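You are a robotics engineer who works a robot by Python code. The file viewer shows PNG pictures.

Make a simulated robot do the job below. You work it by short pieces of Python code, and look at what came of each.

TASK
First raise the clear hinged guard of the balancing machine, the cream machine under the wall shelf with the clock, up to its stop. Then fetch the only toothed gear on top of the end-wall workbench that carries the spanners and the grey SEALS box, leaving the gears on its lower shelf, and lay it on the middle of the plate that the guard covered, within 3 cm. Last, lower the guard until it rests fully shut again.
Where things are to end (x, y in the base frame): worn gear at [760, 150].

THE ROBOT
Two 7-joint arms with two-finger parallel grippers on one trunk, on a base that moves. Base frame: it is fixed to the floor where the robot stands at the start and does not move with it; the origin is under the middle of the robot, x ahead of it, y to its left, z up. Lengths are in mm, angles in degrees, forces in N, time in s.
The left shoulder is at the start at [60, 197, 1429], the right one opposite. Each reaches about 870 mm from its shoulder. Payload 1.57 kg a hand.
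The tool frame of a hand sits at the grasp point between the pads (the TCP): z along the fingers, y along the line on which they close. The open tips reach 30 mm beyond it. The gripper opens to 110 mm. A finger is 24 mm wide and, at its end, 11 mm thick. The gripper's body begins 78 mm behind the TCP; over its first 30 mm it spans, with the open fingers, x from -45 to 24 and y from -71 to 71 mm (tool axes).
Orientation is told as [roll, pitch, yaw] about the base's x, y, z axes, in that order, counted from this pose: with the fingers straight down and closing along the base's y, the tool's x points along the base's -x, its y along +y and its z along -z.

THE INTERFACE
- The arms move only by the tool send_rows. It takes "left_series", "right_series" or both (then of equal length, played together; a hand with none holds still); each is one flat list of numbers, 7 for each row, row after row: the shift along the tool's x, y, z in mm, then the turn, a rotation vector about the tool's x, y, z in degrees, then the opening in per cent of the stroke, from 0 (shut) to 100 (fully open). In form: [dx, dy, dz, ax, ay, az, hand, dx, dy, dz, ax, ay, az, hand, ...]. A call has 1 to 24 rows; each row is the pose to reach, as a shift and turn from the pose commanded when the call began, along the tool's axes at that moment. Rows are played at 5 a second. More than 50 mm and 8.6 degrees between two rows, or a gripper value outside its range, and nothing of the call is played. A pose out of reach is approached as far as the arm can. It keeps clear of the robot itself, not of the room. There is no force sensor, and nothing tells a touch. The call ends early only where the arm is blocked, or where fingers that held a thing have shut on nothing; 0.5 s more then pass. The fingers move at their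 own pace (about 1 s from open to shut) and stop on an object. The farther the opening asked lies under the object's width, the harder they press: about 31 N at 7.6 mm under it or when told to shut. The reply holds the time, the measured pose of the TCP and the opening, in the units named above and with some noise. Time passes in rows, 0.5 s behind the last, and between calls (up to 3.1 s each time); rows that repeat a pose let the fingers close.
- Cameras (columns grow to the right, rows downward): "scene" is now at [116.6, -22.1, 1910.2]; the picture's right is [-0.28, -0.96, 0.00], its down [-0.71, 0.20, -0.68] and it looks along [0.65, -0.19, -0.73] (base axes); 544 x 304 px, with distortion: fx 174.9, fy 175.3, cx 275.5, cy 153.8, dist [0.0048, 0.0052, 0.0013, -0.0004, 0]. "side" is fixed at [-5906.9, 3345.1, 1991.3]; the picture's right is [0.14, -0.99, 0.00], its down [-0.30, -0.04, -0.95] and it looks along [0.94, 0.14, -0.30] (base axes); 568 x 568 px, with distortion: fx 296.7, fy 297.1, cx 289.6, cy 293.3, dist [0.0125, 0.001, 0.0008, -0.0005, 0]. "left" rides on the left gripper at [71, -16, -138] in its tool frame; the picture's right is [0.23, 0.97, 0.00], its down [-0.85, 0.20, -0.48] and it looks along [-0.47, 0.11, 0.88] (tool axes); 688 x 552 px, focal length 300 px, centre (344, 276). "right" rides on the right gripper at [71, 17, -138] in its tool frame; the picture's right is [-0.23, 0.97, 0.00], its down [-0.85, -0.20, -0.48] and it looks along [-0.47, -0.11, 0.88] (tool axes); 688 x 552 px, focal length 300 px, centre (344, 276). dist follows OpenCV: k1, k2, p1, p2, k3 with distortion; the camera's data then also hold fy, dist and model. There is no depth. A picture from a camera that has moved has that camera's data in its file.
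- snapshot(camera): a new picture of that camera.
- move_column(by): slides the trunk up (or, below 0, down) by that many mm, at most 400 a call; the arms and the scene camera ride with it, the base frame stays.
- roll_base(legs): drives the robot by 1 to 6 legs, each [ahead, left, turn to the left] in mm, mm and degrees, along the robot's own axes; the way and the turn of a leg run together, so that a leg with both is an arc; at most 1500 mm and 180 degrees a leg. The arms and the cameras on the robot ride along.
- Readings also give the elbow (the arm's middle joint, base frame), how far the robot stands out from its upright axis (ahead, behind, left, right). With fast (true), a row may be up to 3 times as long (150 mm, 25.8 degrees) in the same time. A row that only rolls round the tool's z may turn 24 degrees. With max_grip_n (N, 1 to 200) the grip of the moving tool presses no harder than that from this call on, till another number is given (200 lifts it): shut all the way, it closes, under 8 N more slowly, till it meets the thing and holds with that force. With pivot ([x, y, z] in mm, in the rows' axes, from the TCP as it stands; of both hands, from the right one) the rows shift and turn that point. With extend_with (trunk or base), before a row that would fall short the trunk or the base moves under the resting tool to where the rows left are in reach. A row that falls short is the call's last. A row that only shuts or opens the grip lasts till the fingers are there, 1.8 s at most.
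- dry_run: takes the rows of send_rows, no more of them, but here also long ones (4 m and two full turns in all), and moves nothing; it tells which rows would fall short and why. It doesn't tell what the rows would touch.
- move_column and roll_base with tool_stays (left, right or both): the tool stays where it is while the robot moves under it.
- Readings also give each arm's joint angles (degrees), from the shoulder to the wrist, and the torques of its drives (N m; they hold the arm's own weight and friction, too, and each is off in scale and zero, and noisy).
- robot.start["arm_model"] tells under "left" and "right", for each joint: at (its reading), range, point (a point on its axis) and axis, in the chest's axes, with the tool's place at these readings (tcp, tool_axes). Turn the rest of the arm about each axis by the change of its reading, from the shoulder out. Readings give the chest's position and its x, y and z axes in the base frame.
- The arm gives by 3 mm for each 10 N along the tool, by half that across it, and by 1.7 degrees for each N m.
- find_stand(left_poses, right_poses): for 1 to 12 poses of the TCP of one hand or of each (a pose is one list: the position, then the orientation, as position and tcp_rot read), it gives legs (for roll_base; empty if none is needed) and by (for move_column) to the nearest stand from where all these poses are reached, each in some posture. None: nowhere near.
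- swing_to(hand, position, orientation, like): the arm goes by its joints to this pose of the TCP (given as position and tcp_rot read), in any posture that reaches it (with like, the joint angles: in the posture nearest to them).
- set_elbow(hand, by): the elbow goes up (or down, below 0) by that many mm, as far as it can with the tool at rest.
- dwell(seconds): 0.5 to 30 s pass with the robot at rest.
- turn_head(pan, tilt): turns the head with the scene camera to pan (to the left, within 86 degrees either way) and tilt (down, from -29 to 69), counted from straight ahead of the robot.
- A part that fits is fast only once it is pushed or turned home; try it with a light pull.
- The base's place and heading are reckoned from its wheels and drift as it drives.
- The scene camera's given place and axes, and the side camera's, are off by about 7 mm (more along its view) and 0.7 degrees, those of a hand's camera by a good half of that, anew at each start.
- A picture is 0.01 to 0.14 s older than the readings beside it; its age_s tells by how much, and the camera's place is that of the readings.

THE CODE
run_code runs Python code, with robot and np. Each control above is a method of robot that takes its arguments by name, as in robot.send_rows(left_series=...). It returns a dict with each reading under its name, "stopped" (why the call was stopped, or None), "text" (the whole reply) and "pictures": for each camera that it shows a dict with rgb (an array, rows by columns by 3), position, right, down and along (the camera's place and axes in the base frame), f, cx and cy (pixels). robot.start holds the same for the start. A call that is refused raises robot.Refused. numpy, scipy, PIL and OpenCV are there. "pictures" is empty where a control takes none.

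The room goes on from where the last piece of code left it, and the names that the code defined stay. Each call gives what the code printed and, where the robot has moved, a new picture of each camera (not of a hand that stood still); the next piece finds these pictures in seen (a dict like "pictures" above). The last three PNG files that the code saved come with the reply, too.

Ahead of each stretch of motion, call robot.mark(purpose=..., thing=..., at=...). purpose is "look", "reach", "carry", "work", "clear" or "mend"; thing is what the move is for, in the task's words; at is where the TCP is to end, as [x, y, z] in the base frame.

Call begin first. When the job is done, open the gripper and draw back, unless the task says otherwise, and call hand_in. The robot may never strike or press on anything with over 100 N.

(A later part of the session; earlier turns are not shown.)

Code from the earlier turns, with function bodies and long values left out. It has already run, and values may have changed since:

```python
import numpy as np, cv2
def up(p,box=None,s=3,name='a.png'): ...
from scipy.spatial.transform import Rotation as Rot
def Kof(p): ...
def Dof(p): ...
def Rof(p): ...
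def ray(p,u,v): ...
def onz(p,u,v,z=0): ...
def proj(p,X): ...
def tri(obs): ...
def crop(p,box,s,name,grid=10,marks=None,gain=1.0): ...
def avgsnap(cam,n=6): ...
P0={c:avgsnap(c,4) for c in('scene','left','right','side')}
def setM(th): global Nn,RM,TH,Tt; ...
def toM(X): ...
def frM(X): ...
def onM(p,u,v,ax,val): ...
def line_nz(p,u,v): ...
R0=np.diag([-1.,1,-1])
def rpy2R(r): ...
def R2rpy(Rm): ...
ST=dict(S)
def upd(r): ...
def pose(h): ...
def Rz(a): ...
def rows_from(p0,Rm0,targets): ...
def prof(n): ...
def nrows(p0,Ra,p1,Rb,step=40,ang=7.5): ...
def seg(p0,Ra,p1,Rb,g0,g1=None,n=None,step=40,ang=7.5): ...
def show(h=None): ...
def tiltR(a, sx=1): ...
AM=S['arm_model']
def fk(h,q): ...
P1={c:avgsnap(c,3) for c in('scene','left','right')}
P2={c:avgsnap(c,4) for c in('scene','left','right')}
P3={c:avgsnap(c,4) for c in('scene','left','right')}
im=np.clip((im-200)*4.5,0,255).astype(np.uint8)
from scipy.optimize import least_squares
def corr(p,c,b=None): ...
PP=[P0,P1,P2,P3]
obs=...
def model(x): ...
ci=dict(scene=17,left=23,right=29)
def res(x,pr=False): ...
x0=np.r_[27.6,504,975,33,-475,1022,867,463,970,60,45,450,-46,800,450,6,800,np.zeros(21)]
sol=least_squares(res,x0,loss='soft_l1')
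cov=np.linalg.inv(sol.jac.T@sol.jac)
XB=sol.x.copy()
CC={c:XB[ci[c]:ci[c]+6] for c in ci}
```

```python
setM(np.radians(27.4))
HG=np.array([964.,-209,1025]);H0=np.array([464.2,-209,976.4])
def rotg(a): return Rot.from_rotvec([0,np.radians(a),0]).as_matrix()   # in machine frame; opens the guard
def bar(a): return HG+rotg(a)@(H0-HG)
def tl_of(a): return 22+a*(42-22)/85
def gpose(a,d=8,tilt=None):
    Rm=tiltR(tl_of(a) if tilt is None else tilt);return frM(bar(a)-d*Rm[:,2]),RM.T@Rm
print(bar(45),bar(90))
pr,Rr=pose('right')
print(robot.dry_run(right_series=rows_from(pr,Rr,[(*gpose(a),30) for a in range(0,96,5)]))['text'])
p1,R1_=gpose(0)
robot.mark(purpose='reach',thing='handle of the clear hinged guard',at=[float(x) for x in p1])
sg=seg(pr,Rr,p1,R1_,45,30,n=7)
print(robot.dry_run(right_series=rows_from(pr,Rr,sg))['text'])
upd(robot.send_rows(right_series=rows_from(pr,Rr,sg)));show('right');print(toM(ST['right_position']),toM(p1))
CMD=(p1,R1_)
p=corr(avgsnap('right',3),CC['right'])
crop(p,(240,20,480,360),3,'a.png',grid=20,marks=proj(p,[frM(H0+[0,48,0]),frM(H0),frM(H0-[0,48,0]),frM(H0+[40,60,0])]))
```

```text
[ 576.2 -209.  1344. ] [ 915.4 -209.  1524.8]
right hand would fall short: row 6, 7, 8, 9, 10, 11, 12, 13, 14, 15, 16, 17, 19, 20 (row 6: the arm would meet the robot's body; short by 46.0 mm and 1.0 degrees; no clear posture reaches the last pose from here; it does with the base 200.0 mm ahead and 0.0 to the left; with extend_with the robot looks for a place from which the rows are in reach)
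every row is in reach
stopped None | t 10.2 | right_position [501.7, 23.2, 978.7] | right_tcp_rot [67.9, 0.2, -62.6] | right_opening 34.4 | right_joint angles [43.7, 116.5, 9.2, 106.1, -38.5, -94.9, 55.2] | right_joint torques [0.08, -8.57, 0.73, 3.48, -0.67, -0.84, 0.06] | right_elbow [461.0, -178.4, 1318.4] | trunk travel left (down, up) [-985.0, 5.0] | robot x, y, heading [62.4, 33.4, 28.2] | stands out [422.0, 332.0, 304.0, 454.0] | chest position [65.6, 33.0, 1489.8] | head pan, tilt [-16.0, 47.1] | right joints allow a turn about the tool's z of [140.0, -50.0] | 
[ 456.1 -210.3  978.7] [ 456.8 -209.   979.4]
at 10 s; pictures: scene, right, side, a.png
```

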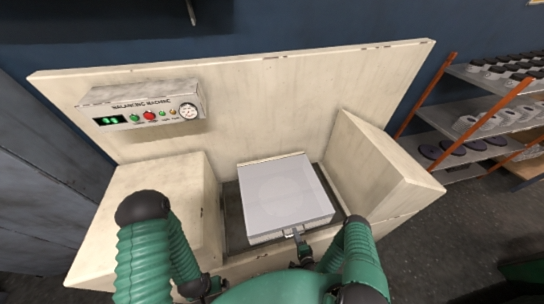

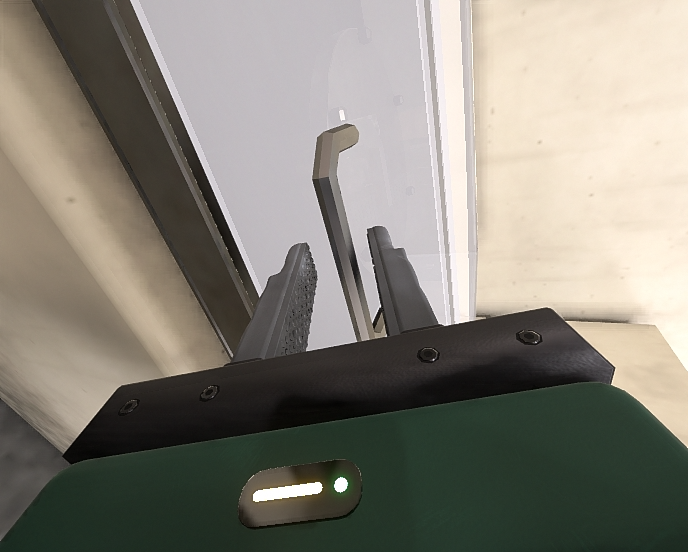

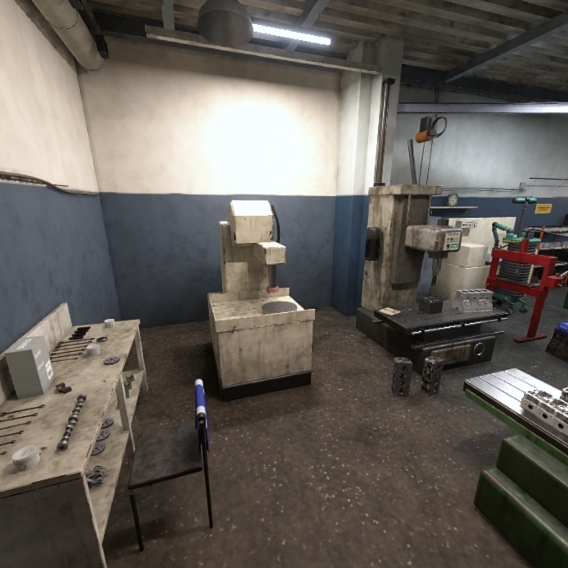

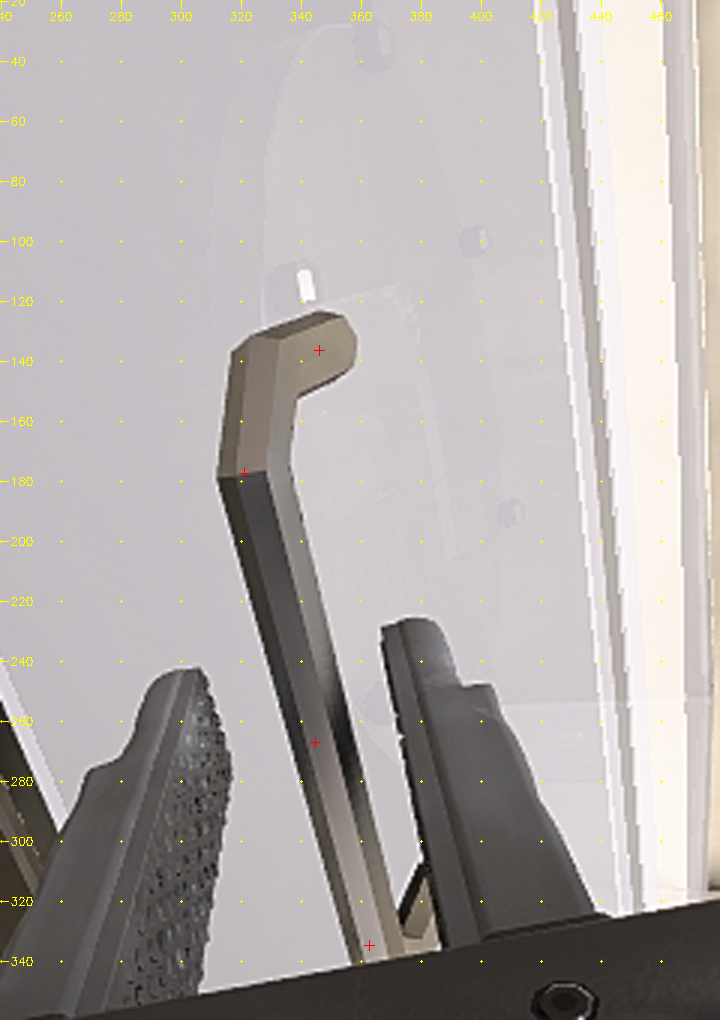

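```python
def gR(tilt,yaw): return tiltR(tilt)@Rot.from_euler('y',yaw,degrees=True).as_matrix()
def gp(a,tilt,yaw,d=8):
    Rm=gR(tilt,yaw);return frM(bar(a)-d*Rm[:,2]),RM.T@Rm
ch=np.array(ST['chest position']);ca=np.array(ST['chest axes']);sh=ch+ca.T@np.array([56.4,-198.3,1])
A=np.arange(0,91,5)
def test(tp,yp,v=True):
    tg=[(*gp(a,np.interp(a,*tp),np.interp(a,*yp)),30) for a in A]
    d=[np.linalg.norm(p-243*Rm[:,2]-sh) for p,Rm,_ in tg]
    print(tp,yp,'dmin %.0f dmax %.0f'%(min(d),max(d)),robot.dry_run(right_series=rows_from(*CMD,tg))['text'][:170])
for yaw in (-35,-25,25,35):
    for tp in (([0,90],[22,35]),([0,40,90],[15,5,35]),([0,25,50,90],[25,50,50,35])):
        test(tp,([0,90],[yaw,yaw]))
test(([0,20,45,90],[30,65,65,35]),([0,90],[0,0]))
test(([0,40,55,90],[15,-15,-5,35]),([0,90],[0,0]))
```

```text
([0, 90], [22, 35]) ([0, 90], [-35, -35]) dmin 280 dmax 647 right hand would fall short: row 1, 2, 3, 4, 5, 6, 7, 8, 9, 10, 11, 12, 13, 14, 15, 16, 17, 18, 19 (row 1: the arm would meet the robot's body; short by 3.0 mm and 18.0 d
([0, 40, 90], [15, 5, 35]) ([0, 90], [-35, -35]) dmin 299 dmax 647 right hand would fall short: row 1, 2, 3, 4, 5, 6, 7, 8, 9, 10, 11, 12, 13, 14, 15, 16, 19 (row 1: the arm would meet the robot's body; short by 3.0 mm and 21.0 degrees; 
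([0, 25, 50, 90], [25, 50, 50, 35]) ([0, 90], [-35, -35]) dmin 295 dmax 647 right hand would fall short: row 1, 2, 3, 4, 5, 6, 7, 8, 9, 10, 11, 12, 13, 14, 15, 16, 17, 18, 19 (row 1: the arm would meet the robot's body; short by 3.0 mm and 17.0 d
([0, 90], [22, 35]) ([0, 90], [-25, -25]) dmin 244 dmax 627 right hand would fall short: row 1, 8, 9, 10, 11, 12, 13, 14, 15, 16, 17, 18, 19 (row 1: the arm would meet the robot's body; short by 2.0 mm and 8.0 degrees; another pos
([0, 40, 90], [15, 5, 35]) ([0, 90], [-25, -25]) dmin 265 dmax 627 right hand would fall short: row 1, 2, 3, 4 (row 1: the arm would meet the robot's body; short by 2.0 mm and 12.0 degrees; another posture of the arm reaches the last pos
([0, 25, 50, 90], [25, 50, 50, 35]) ([0, 90], [-25, -25]) dmin 261 dmax 627 right hand would fall short: row 1 (row 1: the arm would meet the robot's body; short by 1.0 mm and 6.0 degrees; another posture of the arm reaches the last pose; with ex
([0, 90], [22, 35]) ([0, 90], [25, 25]) dmin 253 dmax 630 right hand would fall short: row 19 (row 19: the arm is stretched; short by 5.0 mm and 0.0 degrees; no clear posture reaches the last pose from here; it does with the bas
([0, 40, 90], [15, 5, 35]) ([0, 90], [25, 25]) dmin 273 dmax 630 right hand would fall short: row 19 (row 19: the arm is stretched; short by 4.0 mm and 0.0 degrees; no clear posture reaches the last pose from here; it does with the bas
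([0, 25, 50, 90], [25, 50, 50, 35]) ([0, 90], [25, 25]) dmin 270 dmax 630 right hand would fall short: row 19 (row 19: the arm is stretched; short by 7.0 mm and 0.0 degrees; no clear posture reaches the last pose from here; it does with the bas
([0, 90], [22, 35]) ([0, 90], [35, 35]) dmin 290 dmax 652 right hand would fall short: row 15, 16, 17, 18, 19 (row 15: joint 7 at its end (1 is at the shoulder); short by 6.0 mm and 0.0 degrees; no clear posture reaches the last
([0, 40, 90], [15, 5, 35]) ([0, 90], [35, 35]) dmin 309 dmax 652 right hand would fall short: row 17, 18, 19 (row 17: joint 7 at its end (1 is at the shoulder); short by 40.0 mm and 3.0 degrees; no clear posture reaches the last pose f
([0, 25, 50, 90], [25, 50, 50, 35]) ([0, 90], [35, 35]) dmin 305 dmax 652 right hand would fall short: row 19 (row 19: the arm is stretched; short by 32.0 mm and 1.0 degrees; no clear posture reaches the last pose from here; it does with the ba
([0, 20, 45, 90], [30, 65, 65, 35]) ([0, 90], [0, 0]) dmin 262 dmax 605 every row is in reach
([0, 40, 55, 90], [15, -15, -5, 35]) ([0, 90], [0, 0]) dmin 271 dmax 605 every row is in reach
at 10 s; pictures: scene, side
```

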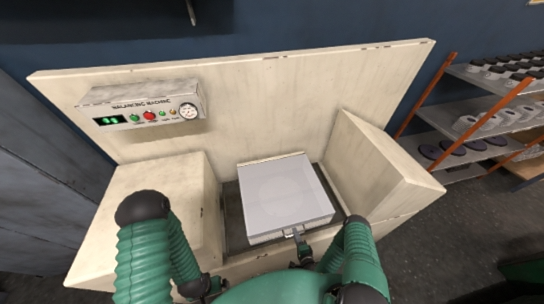

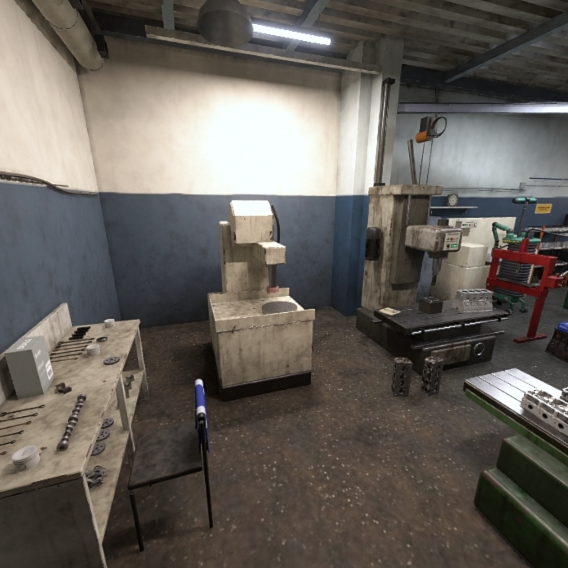

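```python
from scipy.interpolate import PchipInterpolator
TLT=PchipInterpolator([0,20,32,45,90],[22,60,67,64,35])
def gpa(a,d=8): return gp(a,float(TLT(a)),0,d)
print(robot.dry_run(right_series=rows_from(*CMD,[(*gpa(a),0) for a in A]))['text'])
LOG=[]
def go(tg,h='right',check=True,**kw):
    global CMD
    rows=rows_from(*CMD,tg)
    if check:
        d=robot.dry_run(**{h+'_series':rows})['text']
        if not d.startswith('every'): print('DRY',d);raise RuntimeError('dry')
    r=upd(robot.send_rows(**{h+'_series':rows},**kw));CMD=(tg[-1][0],tg[-1][1])
    p,Rm=pose(h);e=CMD[1].T@(p-CMD[0]);er=Rot.from_matrix(CMD[1].T@Rm).as_rotvec(degrees=True)
    LOG.append(dict(ST));print('t',ST['t'],'stop',r['stopped'],'M',toM(p),'err tool',e,er,'open',ST[h+'_opening'],'tq',ST[h+'_joint torques'])
    return r,e
r,e=go([(*CMD,0)])
robot.mark(purpose='work',thing='clear hinged guard: raise it to its stop',at=[float(x) for x in gpa(80)[0]])
if 7<ST['right_opening']<16:
    r,e=go([(*gpa(a),0) for a in [1,3,5.5,8,11,14,17,20,23,26,28.5,30]])
show('right')
```

```text
every row is in reach
t 11.0 stop None M [ 457.  -211.6  982.2] err tool [-2.6  2.7 -0.9] [-0.7 -0.   0.2] open 11.6 tq [-0.27, -4.93, -1.13, 4.93, 0.97, 1.32, -0.06]
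t 13.9 stop None M [ 497.7 -210.8 1236.7] err tool [-1.8 -6.9  0.8] [0.8 0.4 0.1] open 11.6 tq [-0.1, -14.45, 2.76, -8.19, -0.68, -2.12, -0.03]
stopped None | t 13.9 | right_position [538.9, 41.9, 1236.7] | right_tcp_rot [22.5, 0.4, -62.5] | right_opening 11.6 | right_joint angles [32.8, 29.1, 30.7, 140.9, 50.5, -14.4, 30.5] | right_joint torques [-0.1, -14.45, 2.76, -8.19, -0.68, -2.12, -0.03] | right_elbow [387.7, -113.1, 1743.2] | trunk travel left (down, up) [-985.0, 5.0] | robot x, y, heading [62.4, 33.4, 28.2] | stands out [454.0, 332.0, 304.0, 339.0] | chest position [62.4, 33.9, 1488.8] | head pan, tilt [-16.0, 47.1] | right joints allow a turn about the tool's z of [210.0, -340.0] |
at 14 s; pictures: scene, right, side
```

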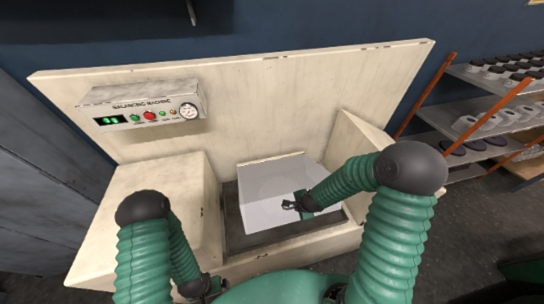

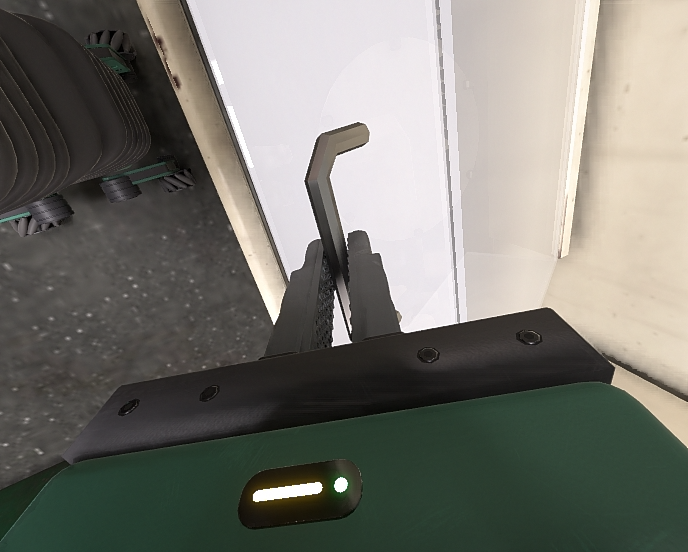

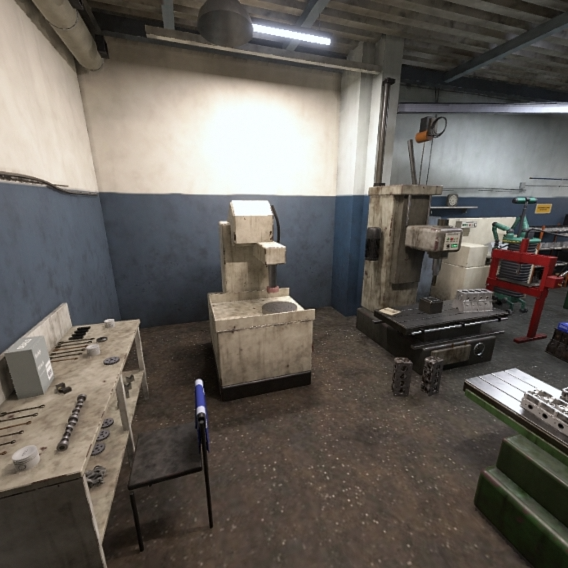

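```python
def fkf(h,q):
    m=AM[h];Rm=np.eye(3);t=np.zeros(3);pts=[];ax=[]
    for i in range(7):
        a=np.array(m['axis'][i]);a=a/np.linalg.norm(a);p=np.array(m['point'][i])
        pts.append(Rm@p+t);ax.append(Rm@a)
        Ri=Rot.from_rotvec(a*np.radians(q[i]-m['at'][i])).as_matrix()
        t=Rm@(p-Ri@p)+t;Rm=Rm@Ri
    return Rm@np.array(m['tcp'])+t,Rm@np.array(m['tool_axes']).T,np.array(pts),np.array(ax)
def greg(h,q):
    p,Rm,pts,ax=fkf(h,q);up_=np.array([0,0,1.]);cols=[]
    for X,n in ((pts[3],3),(pts[5],5),(p,7)):
        cols.append([ax[i]@np.cross(X-pts[i],up_)/1000 if i<n else 0 for i in range(7)])
    return np.array(cols).T
FREE=[('right',[-24.5,60.8,-0.4,115.5,5.1,3.7,19.2],[0.12,-13.29,-0.07,0.06,0.09,0.16,0]),('right',[-24.5,60.8,-0.4,115.4,4.8,3.8,19.6],[-0.5,-14.31,-0.12,-0.08,0.01,0.2,0.15]),
('right',[46.4,112.3,0,123.6,-40.2,-102.6,52.3],[-0.28,-7.69,0.67,5.63,-0.69,-0.92,-0.06]),('right',[43.7,116.5,9.2,106.1,-38.5,-94.9,55.2],[0.08,-8.57,0.73,3.48,-0.67,-0.84,0.06])]
def fitg():
    global GW
    Am=np.vstack([greg(h,q) for h,q,t in FREE]);b=np.concatenate([t for h,q,t in FREE]);GW=np.linalg.lstsq(Am,b,rcond=None)[0];return GW,np.abs(Am@GW-b).max()
print(fitg())
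def force(s=None,h='right'):  # force that the hand exerts, machine axes
    s=s or ST;q=s[h+'_joint angles'];tq=np.array(s[h+'_joint torques'])-greg(h,q)@GW
    p,Rm,pts,ax=fkf(h,q);J=np.array([np.cross(ax[i],p-pts[i])/1000 for i in range(7)]);w=1/np.array([.5,.6,.4,.4,.25,.25,.2])
    F=np.linalg.lstsq(J*w[:,None],tq*w,rcond=None)[0];return toM(np.array(s['chest axes']).T@F)
for s in LOG: print(force(s))
p=corr(avgsnap('right',3),CC['right']);PA30=p;SA30=corr(avgsnap('scene',3),CC['scene'])
def gpt(a,X): return frM(HG+rotg(a)@(np.array(X,float)-HG))
def gmarks(p,a): return proj(p,[gpt(a,X) for X in (H0+[0,48,0],H0+[40,60,0],[504,-457,1027],[504,40,1027],[504,-209,1027],[504,-109,1027],[961,-457,1027],[961,40,1027],[504,-457,867],[504,40,867],[504,-109,867],[504,-209,867])])
crop(p,(170,0,610,350),3,'a.png',grid=20,marks=gmarks(p,29.4))
crop(SA30,(215,135,360,265),7,'b.png',marks=gmarks(SA30,29.4))
print(onM(p,318,179,1,-161),bar(29.4),bar(30))
```

```text
(array([23.1, 18.2,  3. ]), np.float64(1.2509237238449793))
[-5.1  0.4 -7.6]
[ 7.5 -1.3 10.6]
[ 501.8 -161.  1231.2] [ 504.7 -209.  1228. ] [ 506.9 -209.  1232.8]
at 14 s; pictures: a.png, b.png
```

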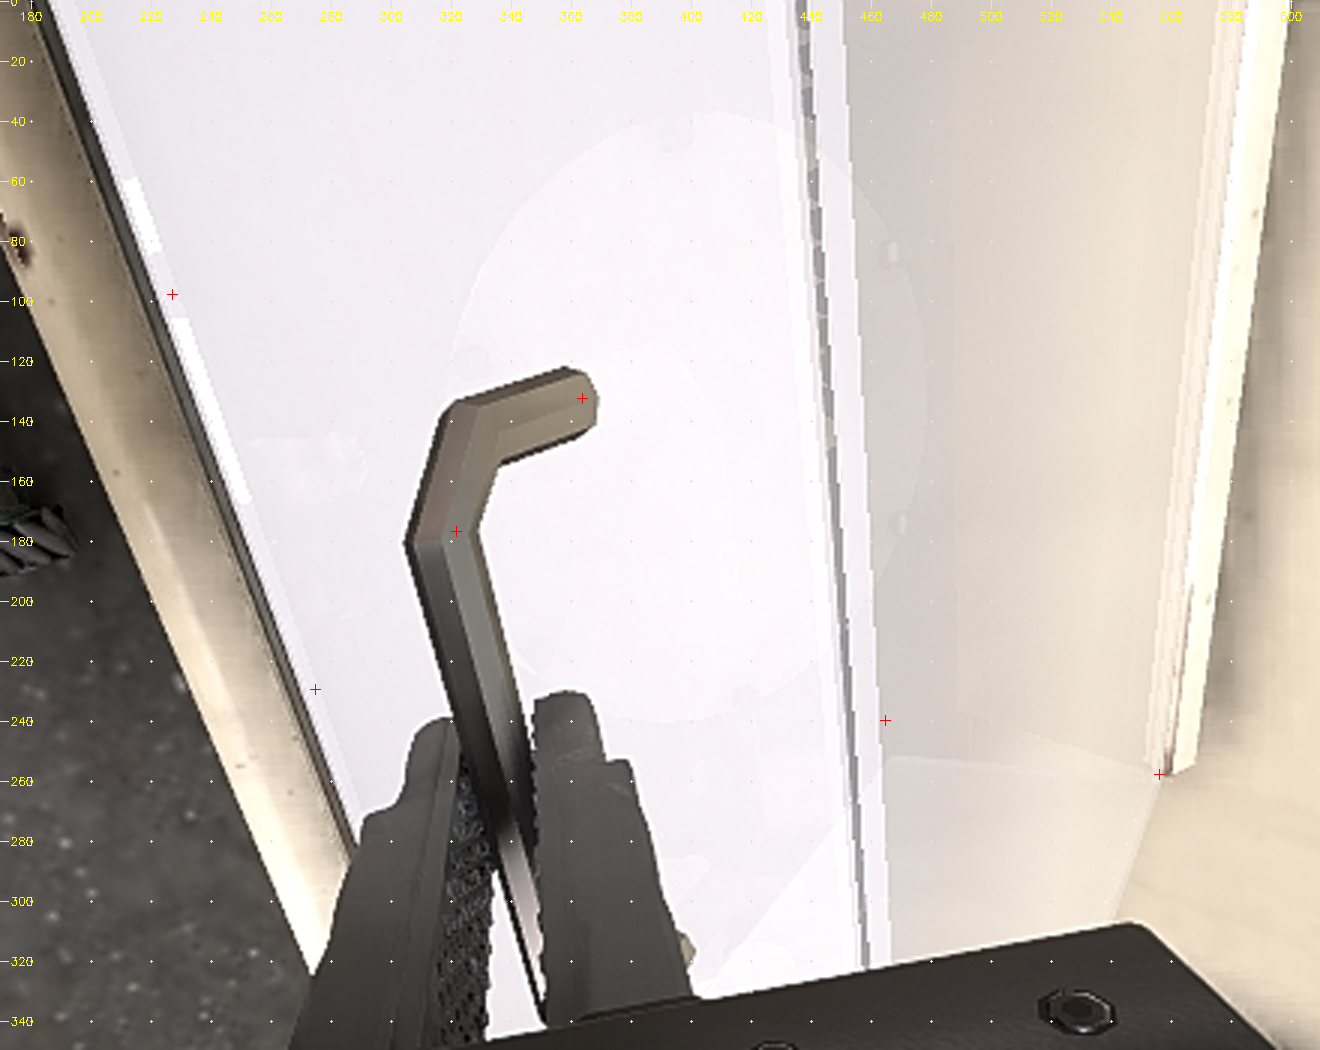

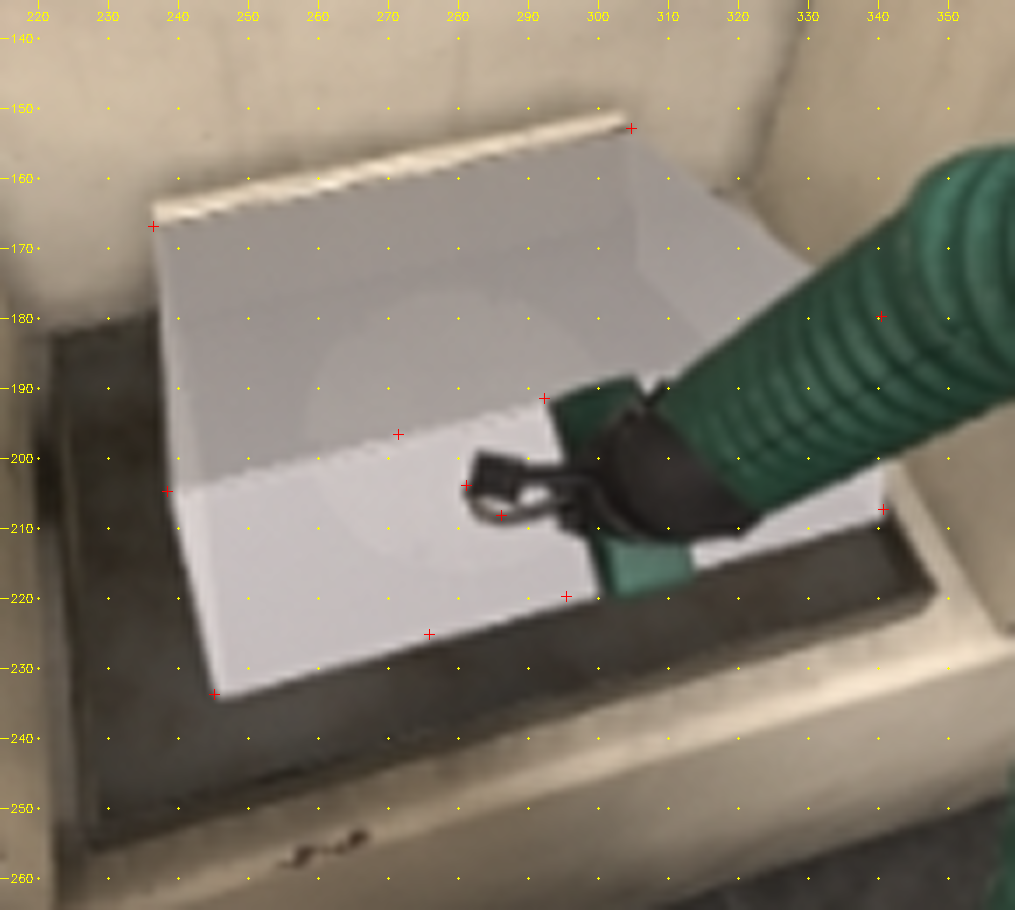

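```python
HG=np.array([964.,-210,1030]);H0=np.array([464.0,-210,979])
def state():
    p,Rm=pose('right');b=toM(p+8*Rm[:,2])-HG;ang=np.degrees(np.arctan2(b[2],-b[0]));F=force()
    u=np.array([b[0],0,b[2]]);r=np.linalg.norm(u);u/=r;tg=np.array([u[2],0,-u[0]])
    a=ang-np.degrees(np.arctan2(H0[2]-HG[2],HG[0]-H0[0]))
    print('   angle %.2f radius %.1f Ftan %.1f Fout %.1f Fside %.1f'%(a,r,F@tg,F@u,F[1]));return a,r,F@tg,F@u
state()
r,e=go([(*gpa(a),0) for a in [31,33,36,39,42,45,48,51,53.5,55.5,57,58]]);state();show('right')
```

```text
angle 29.11 radius 504.3 Ftan 12.7 Fout -2.7 Fside -1.3
t 17.0 stop None M [ 644.2 -210.7 1432.3] err tool [-0.7 -7.1 -2.6] [1.2 0.  0.1] open 11.6 tq [-0.51, -11.67, -2.06, -10.7, 1.19, -3.43, 0.02]
   angle 57.21 radius 506.0 Ftan 11.8 Fout -7.5 Fside 0.2
stopped None | t 17.0 | right_position [668.9, 109.4, 1432.3] | right_tcp_rot [30.1, 0.1, -62.7] | right_opening 11.6 | right_joint angles [-37.1, 19.9, -47.6, 108.3, 33.5, 31.2, 61.1] | right_joint torques [-0.51, -11.67, -2.06, -10.7, 1.19, -3.43, 0.02] | right_elbow [285.3, -5.4, 1770.1] | trunk travel left (down, up) [-985.0, 5.0] | robot x, y, heading [62.3, 33.4, 28.2] | stands out [601.0, 333.0, 304.0, 307.0] | chest position [59.1, 31.7, 1489.3] | head pan, tilt [-16.0, 47.1] | right joints allow a turn about the tool's z of [130.0, -310.0] |
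at 17 s; pictures: scene, right, side
```

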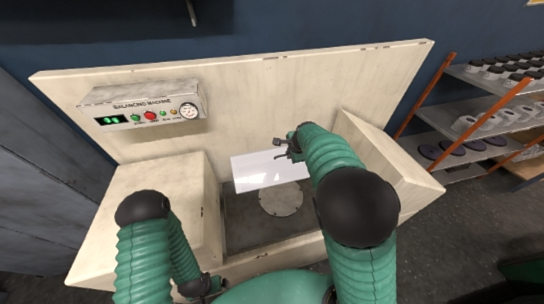

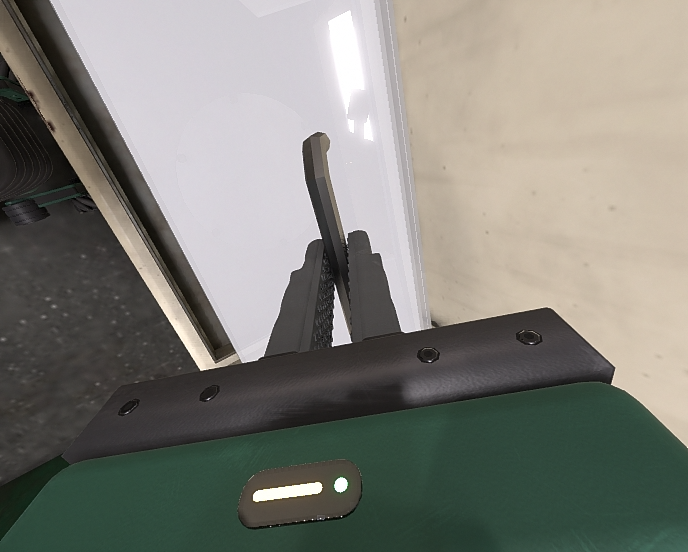

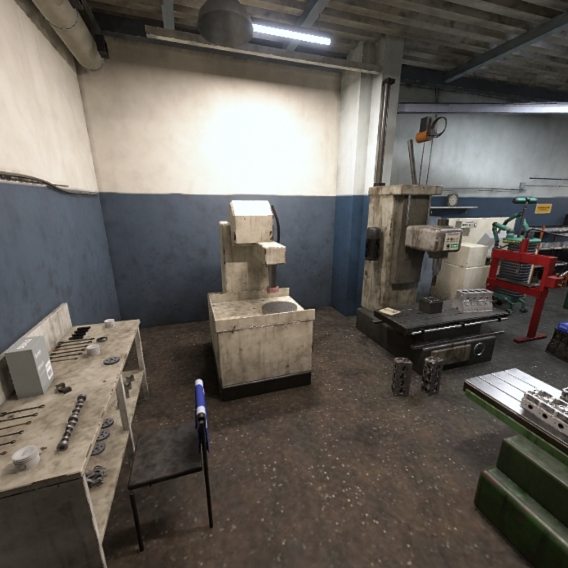

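```python
HG=np.array([963.,-210,1034])
ac=58
while ac<91:
    r,e=go([(*gpa(ac+1),0),(*gpa(ac+2),0)]);ac+=2
    a,rad,Ft,Fo=state()
    if r['stopped'] or Ft>19 or ac-a>1.4 or abs(Fo)>20: break
print(ac);show('right')
```

```text
t 17.8 stop None M [ 656.1 -211.  1443.3] err tool [-1.  -5.8 -1.2] [1.  0.2 0.2] open 11.6 tq [-0.26, -13.4, -2.46, -11.18, 1.06, -3.07, -0.05]
   angle 59.34 radius 503.6 Ftan 11.3 Fout -1.0 Fside 0.3
t 18.7 stop None M [ 669.  -211.1 1452.9] err tool [-1.1 -7.  -1.6] [0.9 0.1 0.1] open 11.6 tq [-0.18, -13.14, -2.44, -11.43, 1.21, -3.09, -0.19]
   angle 61.19 radius 503.8 Ftan 12.0 Fout -2.6 Fside 0.4
t 19.4 stop None M [ 682.4 -211.6 1461.8] err tool [-1.6 -8.3 -1.9] [0.8 0.1 0.2] open 11.6 tq [-0.14, -12.62, -2.86, -11.43, 1.05, -3.36, 0.01]
   angle 63.04 radius 503.6 Ftan 13.1 Fout -4.8 Fside -0.4
t 20.1 stop None M [ 697.7 -210.9 1472.6] err tool [-0.9 -6.8 -3.2] [1.2 0.2 0.1] open 11.6 tq [0.18, -12.71, -2.49, -10.47, 1.22, -3.15, -0.12]
   angle 65.18 radius 504.6 Ftan 12.3 Fout -5.6 Fside -0.2
t 20.8 stop None M [ 713.  -211.8 1481.6] err tool [-1.8 -6.3 -3.7] [0.7 0.  0.1] open 11.8 tq [-0.47, -13.91, -2.43, -10.02, 1.14, -3.06, -0.1]
   angle 67.22 radius 504.7 Ftan 11.3 Fout -3.4 Fside 0.4
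t 21.6 stop None M [ 728.5 -210.7 1490. ] err tool [-0.7 -5.9 -4.2] [0.9 0.2 0.1] open 11.7 tq [-0.64, -13.67, -3.35, -9.62, 1.13, -3.03, -0.06]
   angle 69.24 radius 504.9 Ftan 11.3 Fout -3.7 Fside -0.4
t 22.3 stop None M [ 744.7 -210.8 1498.9] err tool [-0.8 -4.3 -5.1] [ 0.4 -0.1  0.1] open 11.7 tq [0.08, -13.72, -3.02, -9.09, 1.05, -2.98, -0.12]
   angle 71.37 radius 505.8 Ftan 11.5 Fout -4.7 Fside -0.7
t 23.4 stop None M [ 761.2 -210.8 1503.9] err tool [-0.8 -5.  -3.6] [0.5 0.1 0.1] open 11.7 tq [-0.5, -14.27, -3.25, -8.8, 0.88, -2.61, 0.04]
   angle 73.32 radius 503.8 Ftan 10.0 Fout -3.1 Fside -0.3
t 24.2 stop None M [ 778.2 -211.1 1510.9] err tool [-1.1 -3.8 -3.7] [ 0.4 -0.   0. ] open 11.7 tq [-0.67, -14.48, -3.2, -8.36, 0.89, -2.47, -0.07]
   angle 75.43 radius 504.0 Ftan 9.7 Fout -3.1 Fside -0.2
t 24.9 stop None M [ 794.7 -210.5 1515.4] err tool [-0.5 -4.4 -2.9] [0.6 0.  0.1] open 11.7 tq [0.1, -15.79, -3.09, -8.6, 1.03, -2.61, -0.03]
   angle 77.39 radius 502.7 Ftan 10.3 Fout -2.1 Fside -0.4
t 25.8 stop None M [ 810.9 -210.7 1522. ] err tool [-0.7 -3.4 -4.4] [ 0.9 -0.1  0.1] open 11.7 tq [-0.45, -15.86, -2.94, -9.61, 1.04, -2.63, 0.01]
   angle 79.40 radius 504.1 Ftan 12.4 Fout -2.1 Fside 0.3
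t 26.7 stop None M [ 827.9 -211.4 1524.8] err tool [-1.4 -4.3 -3.2] [ 0.8 -0.1  0.1] open 11.7 tq [-0.36, -17.24, -2.76, -8.64, 1.01, -2.63, -0.04]
   angle 81.37 radius 502.3 Ftan 10.8 Fout -1.1 Fside 0.3
t 27.4 stop None M [ 844.2 -212.1 1529.1] err tool [-2.1 -4.3 -4.1] [0.7 0.1 0.1] open 11.6 tq [-0.32, -19.33, -3.04, -8.76, 1.03, -2.81, 0.0]
   angle 83.32 radius 502.6 Ftan 9.8 Fout 1.5 Fside 0.2
t 28.2 stop None M [ 861.4 -211.1 1533.4] err tool [-1.1 -3.2 -4.7] [0.7 0.1 0. ] open 11.9 tq [0.69, -19.32, -3.08, -8.3, 0.91, -2.8, -0.08]
   angle 85.36 radius 503.4 Ftan 10.6 Fout 0.7 Fside -0.8
t 29.0 stop None M [ 879.5 -210.5 1535.3] err tool [-0.5 -3.1 -3.6] [ 0.7  0.  -0. ] open 11.9 tq [-0.07, -19.54, -2.88, -7.59, 0.8, -2.69, -0.17]
   angle 87.46 radius 502.4 Ftan 10.3 Fout 0.4 Fside -0.3
t 29.9 stop None M [ 884.6 -211.6 1535.4] err tool [ -1.6 -11.5 -12.6] [1.6 0.1 0.1] open 11.9 tq [0.93, -25.7, -4.83, -14.94, 1.69, -7.53, 0.05]
   angle 88.04 radius 501.8 Ftan 35.0 Fout 6.8 Fside -2.1
90
stopped None | t 29.9 | right_position [882.7, 219.2, 1535.4] | right_tcp_rot [53.4, 0.1, -62.6] | right_opening 11.9 | right_joint angles [-12.7, 51.5, -37.3, 47.7, 46.7, 36.4, 67.1] | right_joint torques [0.93, -25.7, -4.83, -14.94, 1.69, -7.53, 0.05] | right_elbow [419.2, 40.6, 1660.0] | trunk travel left (down, up) [-985.0, 5.0] | robot x, y, heading [62.1, 33.3, 28.2] | stands out [848.0, 333.0, 304.0, 307.0] | chest position [56.3, 31.4, 1488.4] | head pan, tilt [-16.0, 47.1] | right joints allow a turn about the tool's z of [110.0, -270.0] |
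at 30 s; pictures: scene, right, side
```

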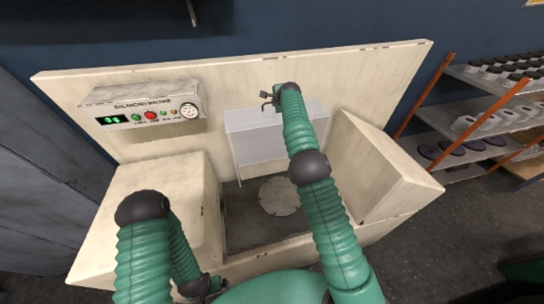

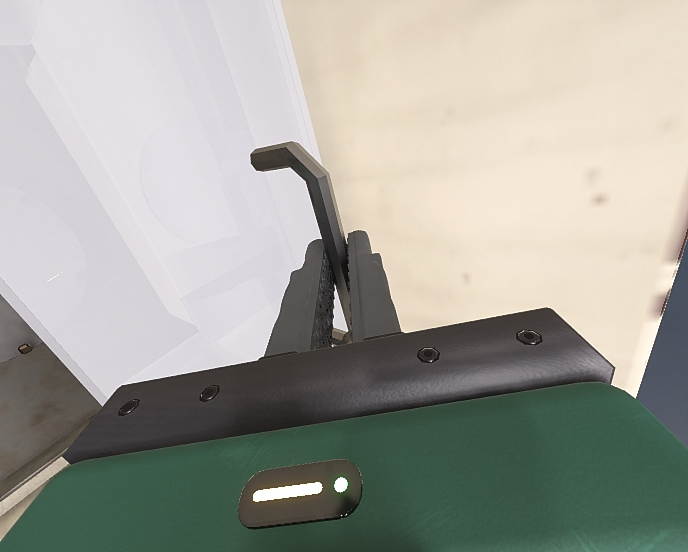

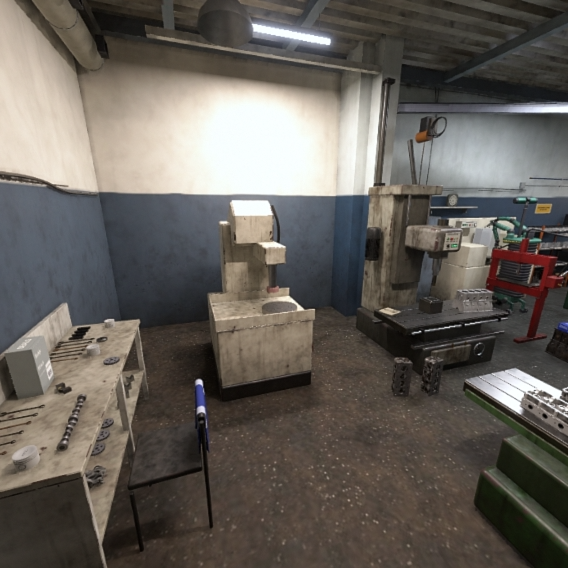

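```python
ROPEN=corr(avgsnap('right',3),CC['right'])
pe,Re=gp(88.1,float(TLT(90)),0)
pb=pe-90*Re[:,2]
robot.mark(purpose='clear',thing='handle of the clear hinged guard',at=[float(x) for x in pb])
r,e=go([((pe+CMD[0])/2,Re,0),(pe,Re,0),(pe,Re,26)]+seg(pe,Re,pb,Re,26,n=4))
P4={c:corr(avgsnap(c,3),CC[c]) for c in('scene','right')}
crop(P4['right'],(100,0,540,350),2.5,'a.png',grid=20,marks=gmarks(P4['right'],88))
```

```text
t 32.5 stop None M [ 805.9 -213.3 1588.5] err tool [-3.3 -1.9 -5.1] [ 0.1 -0.1 -0.1] open 28.7 tq [0.48, -13.56, -2.35, -6.53, 0.45, -0.71, -0.06]
at 33 s; pictures: scene, right, left, side, a.png
```

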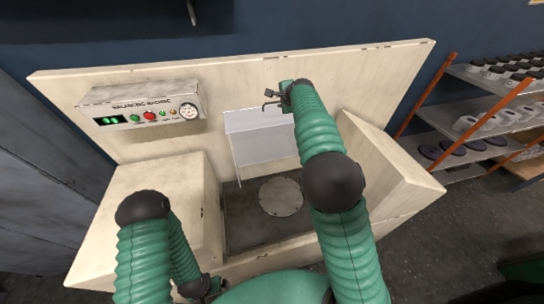

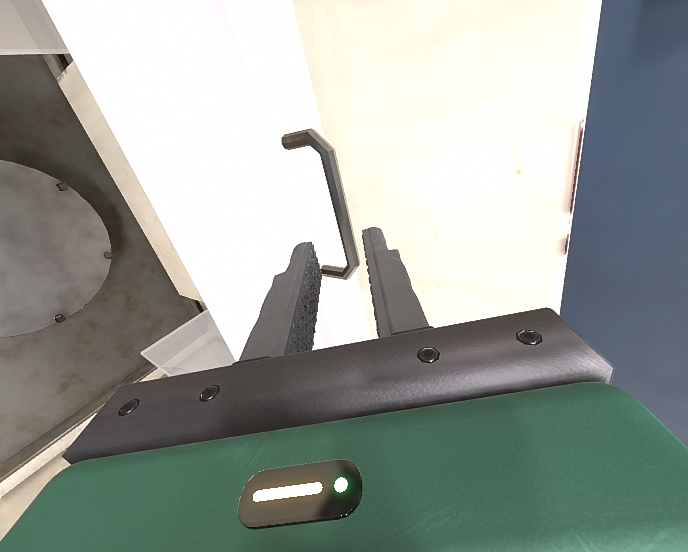

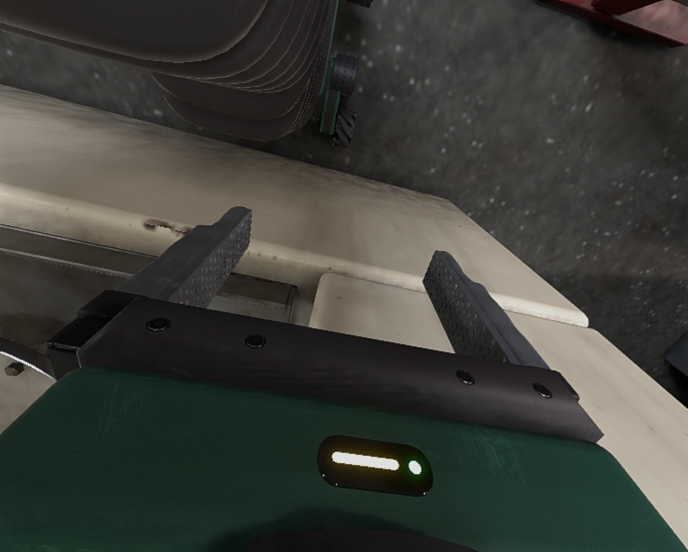

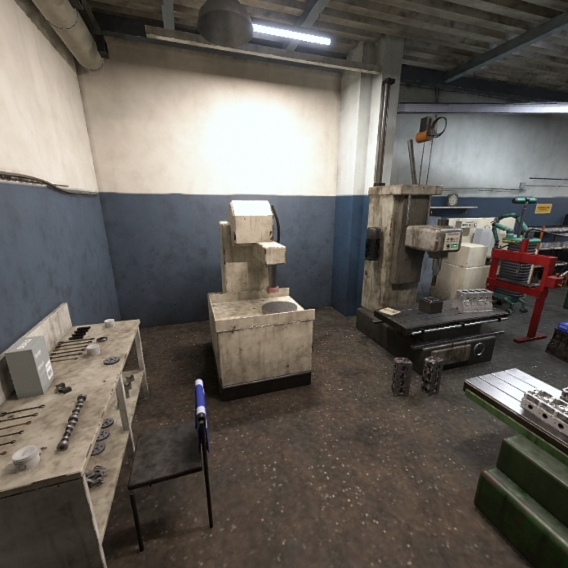

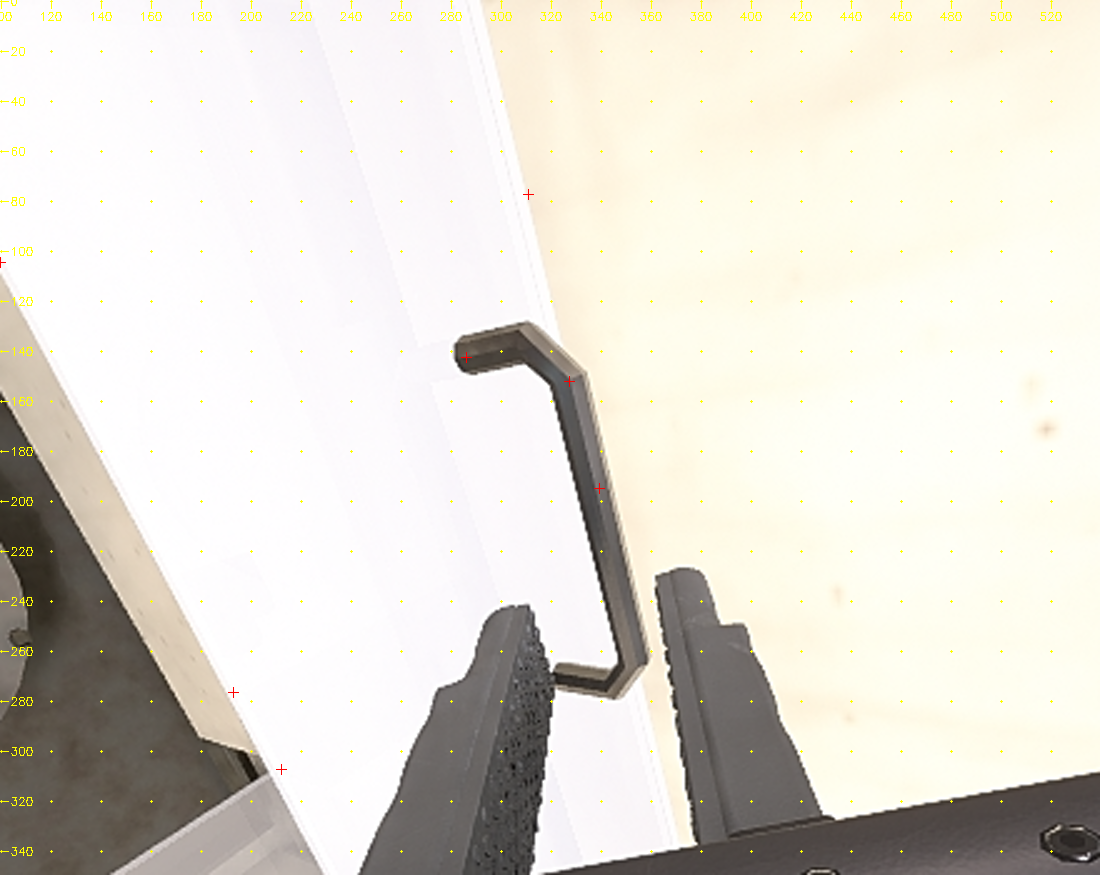

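```python
FREE.append(('right',ST['right_joint angles'],ST['right_joint torques']));fitg()
def base():
    x,y,h=ST['robot x, y, heading'];return np.array([x,y,0.]),Rz(h)
def rb(p,Rm=None):
    o,Rb=base();return (o+Rb@np.array(p,float)) if Rm is None else (o+Rb@np.array(p,float),Rb@Rm)
def bez(p0,Ra,ctrl,p1,Rb,g0,g1,n,rs=(0,1)):
    P=[p0]+list(ctrl)+[p1];rv=Rot.from_matrix(Ra.T@Rb).as_rotvec();out=[]
    def B(s):
        Q=[np.array(x,float) for x in P]
        while len(Q)>1: Q=[a*(1-s)+b*s for a,b in zip(Q[:-1],Q[1:])]
        return Q[0]
    ss=np.linspace(0,1,200);pts=np.array([B(s) for s in ss]);l=np.r_[0,np.cumsum(np.linalg.norm(np.diff(pts,axis=0),axis=1))]
    for s in prof(n):
        w=np.clip((s-rs[0])/(rs[1]-rs[0]),0,1)
        out.append((B(np.interp(s*l[-1],l,ss)),Ra@Rot.from_rotvec(rv*w).as_matrix(),g0+(g1-g0)*s))
    return out
CMD=pose('right')
pt,Rt=rb([260,-200,1062],R0)
robot.mark(purpose='clear',thing='clear hinged guard',at=[float(x) for x in pt])
r,e=go(bez(*CMD,[frM([540,-210,1500])],pt,Rt,26,100,23))
P5={c:corr(avgsnap(c,4),CC[c]) for c in('scene','right','left')};ST5=dict(ST)
robot.mark(purpose='look',thing='way to the end-wall workbench',at=[float(x) for x in pt])
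upd(robot.turn_head(pan=86,tilt=40));show()
Q1=corr(avgsnap('scene',4),CC['scene'])
crop(Q1,(0,0,544,304),3,'a.png',grid=20,gain=1.3)
crop(P5['scene'],(205,85,365,265),6,'b.png')
```

```text
DRY right hand would fall short: row 17, 18 (row 17: joint 4 at its end (1 is at the shoulder); short by 36.0 mm and 5.0 degrees; another posture of the arm reaches the last pose; with extend_with the robot looks for a place from which the rows are in reach)
Traceback (most recent call last):
  File "code19", line 21, in <module>
    r,e=go(bez(*CMD,[frM([540,-210,1500])],pt,Rt,26,100,23))
        ~~^^^^^^^^^^^^^^^^^^^^^^^^^^^^^^^^^^^^^^^^^^^^^^^^^^
  File "code14", line 12, in go
    if not d.startswith('every'): print('DRY',d);raise RuntimeError('dry')
                                                 ^^^^^^^^^^^^^^^^^^^^^^^^^
RuntimeError: dry
at 33 s; pictures: scene, side
```

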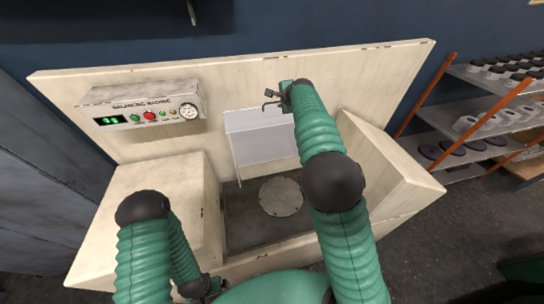

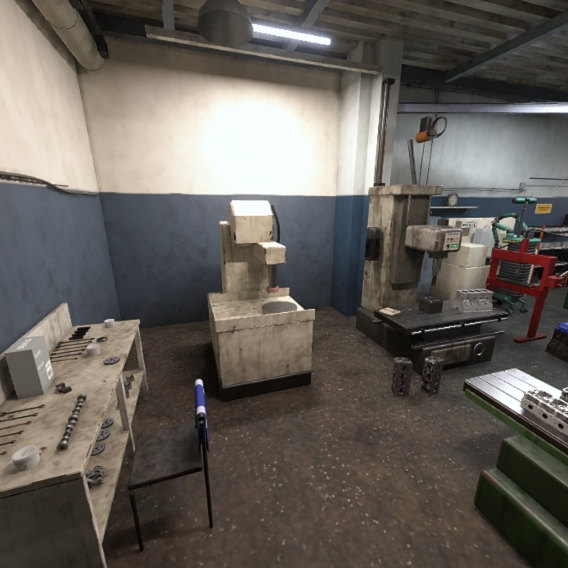

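```python
robot.mark(purpose='clear',thing='clear hinged guard',at=[float(x) for x in pt])
r,e=go(bez(*CMD,[frM([600,-210,1520]),frM([560,-210,1100])],pt,Rt,26,100,23,rs=(0,.9)))
P5={c:corr(avgsnap(c,4),CC[c]) for c in('scene','right','left')};ST5=dict(ST)
robot.mark(purpose='look',thing='way to the end-wall workbench',at=[float(x) for x in pt])
upd(robot.turn_head(pan=86,tilt=40));show()
Q1=corr(avgsnap('scene',4),CC['scene'])
crop(Q1,(0,0,544,304),3,'a.png',grid=20,gain=1.3)
crop(P5['scene'],(205,85,365,265),6,'b.png')
```

```text
t 38.1 stop None M [ 338.8 -193.5 1058.6] err tool [-5.2  1.8  3.4] [-0.1 -0.2  0.2] open 109.6 tq [-0.44, -10.84, 2.19, 3.21, 0.15, 0.2, -0.06]
stopped None | t 40.3 | left_position [189.2, 333.4, 1061.7] | left_tcp_rot [0.1, 0.1, 28.0] | left_opening 109.8 | left_joint angles [2.7, 62.6, 0.2, 143.0, 0.2, -25.5, -2.9] | left_joint torques [0.2, -10.82, -0.31, 1.97, -0.03, -0.05, 0.01] | left_elbow [271.8, 381.3, 1600.8] | right_position [389.7, -15.7, 1058.7] | right_tcp_rot [0.1, -0.2, 28.0] | right_opening 109.6 | right_joint angles [32.1, 68.8, 24.5, 140.6, 41.7, -35.1, -59.1] | right_joint torques [0.02, -10.57, 1.99, 3.35, 0.07, 0.05, -0.01] | right_elbow [510.3, -119.6, 1572.1] | trunk travel left (down, up) [-985.0, 5.0] | robot x, y, heading [62.4, 33.4, 28.2] | stands out [420.0, 332.0, 304.0, 415.0] | chest position [65.5, 34.7, 1488.0] | head pan, tilt [86.0, 40.0] | left joints allow a turn about the tool's z of [100.0, -310.0] | right joints allow a turn about the tool's z of [300.0, -220.0] |
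at 40 s; pictures: scene, right, side, a.png, b.png
```

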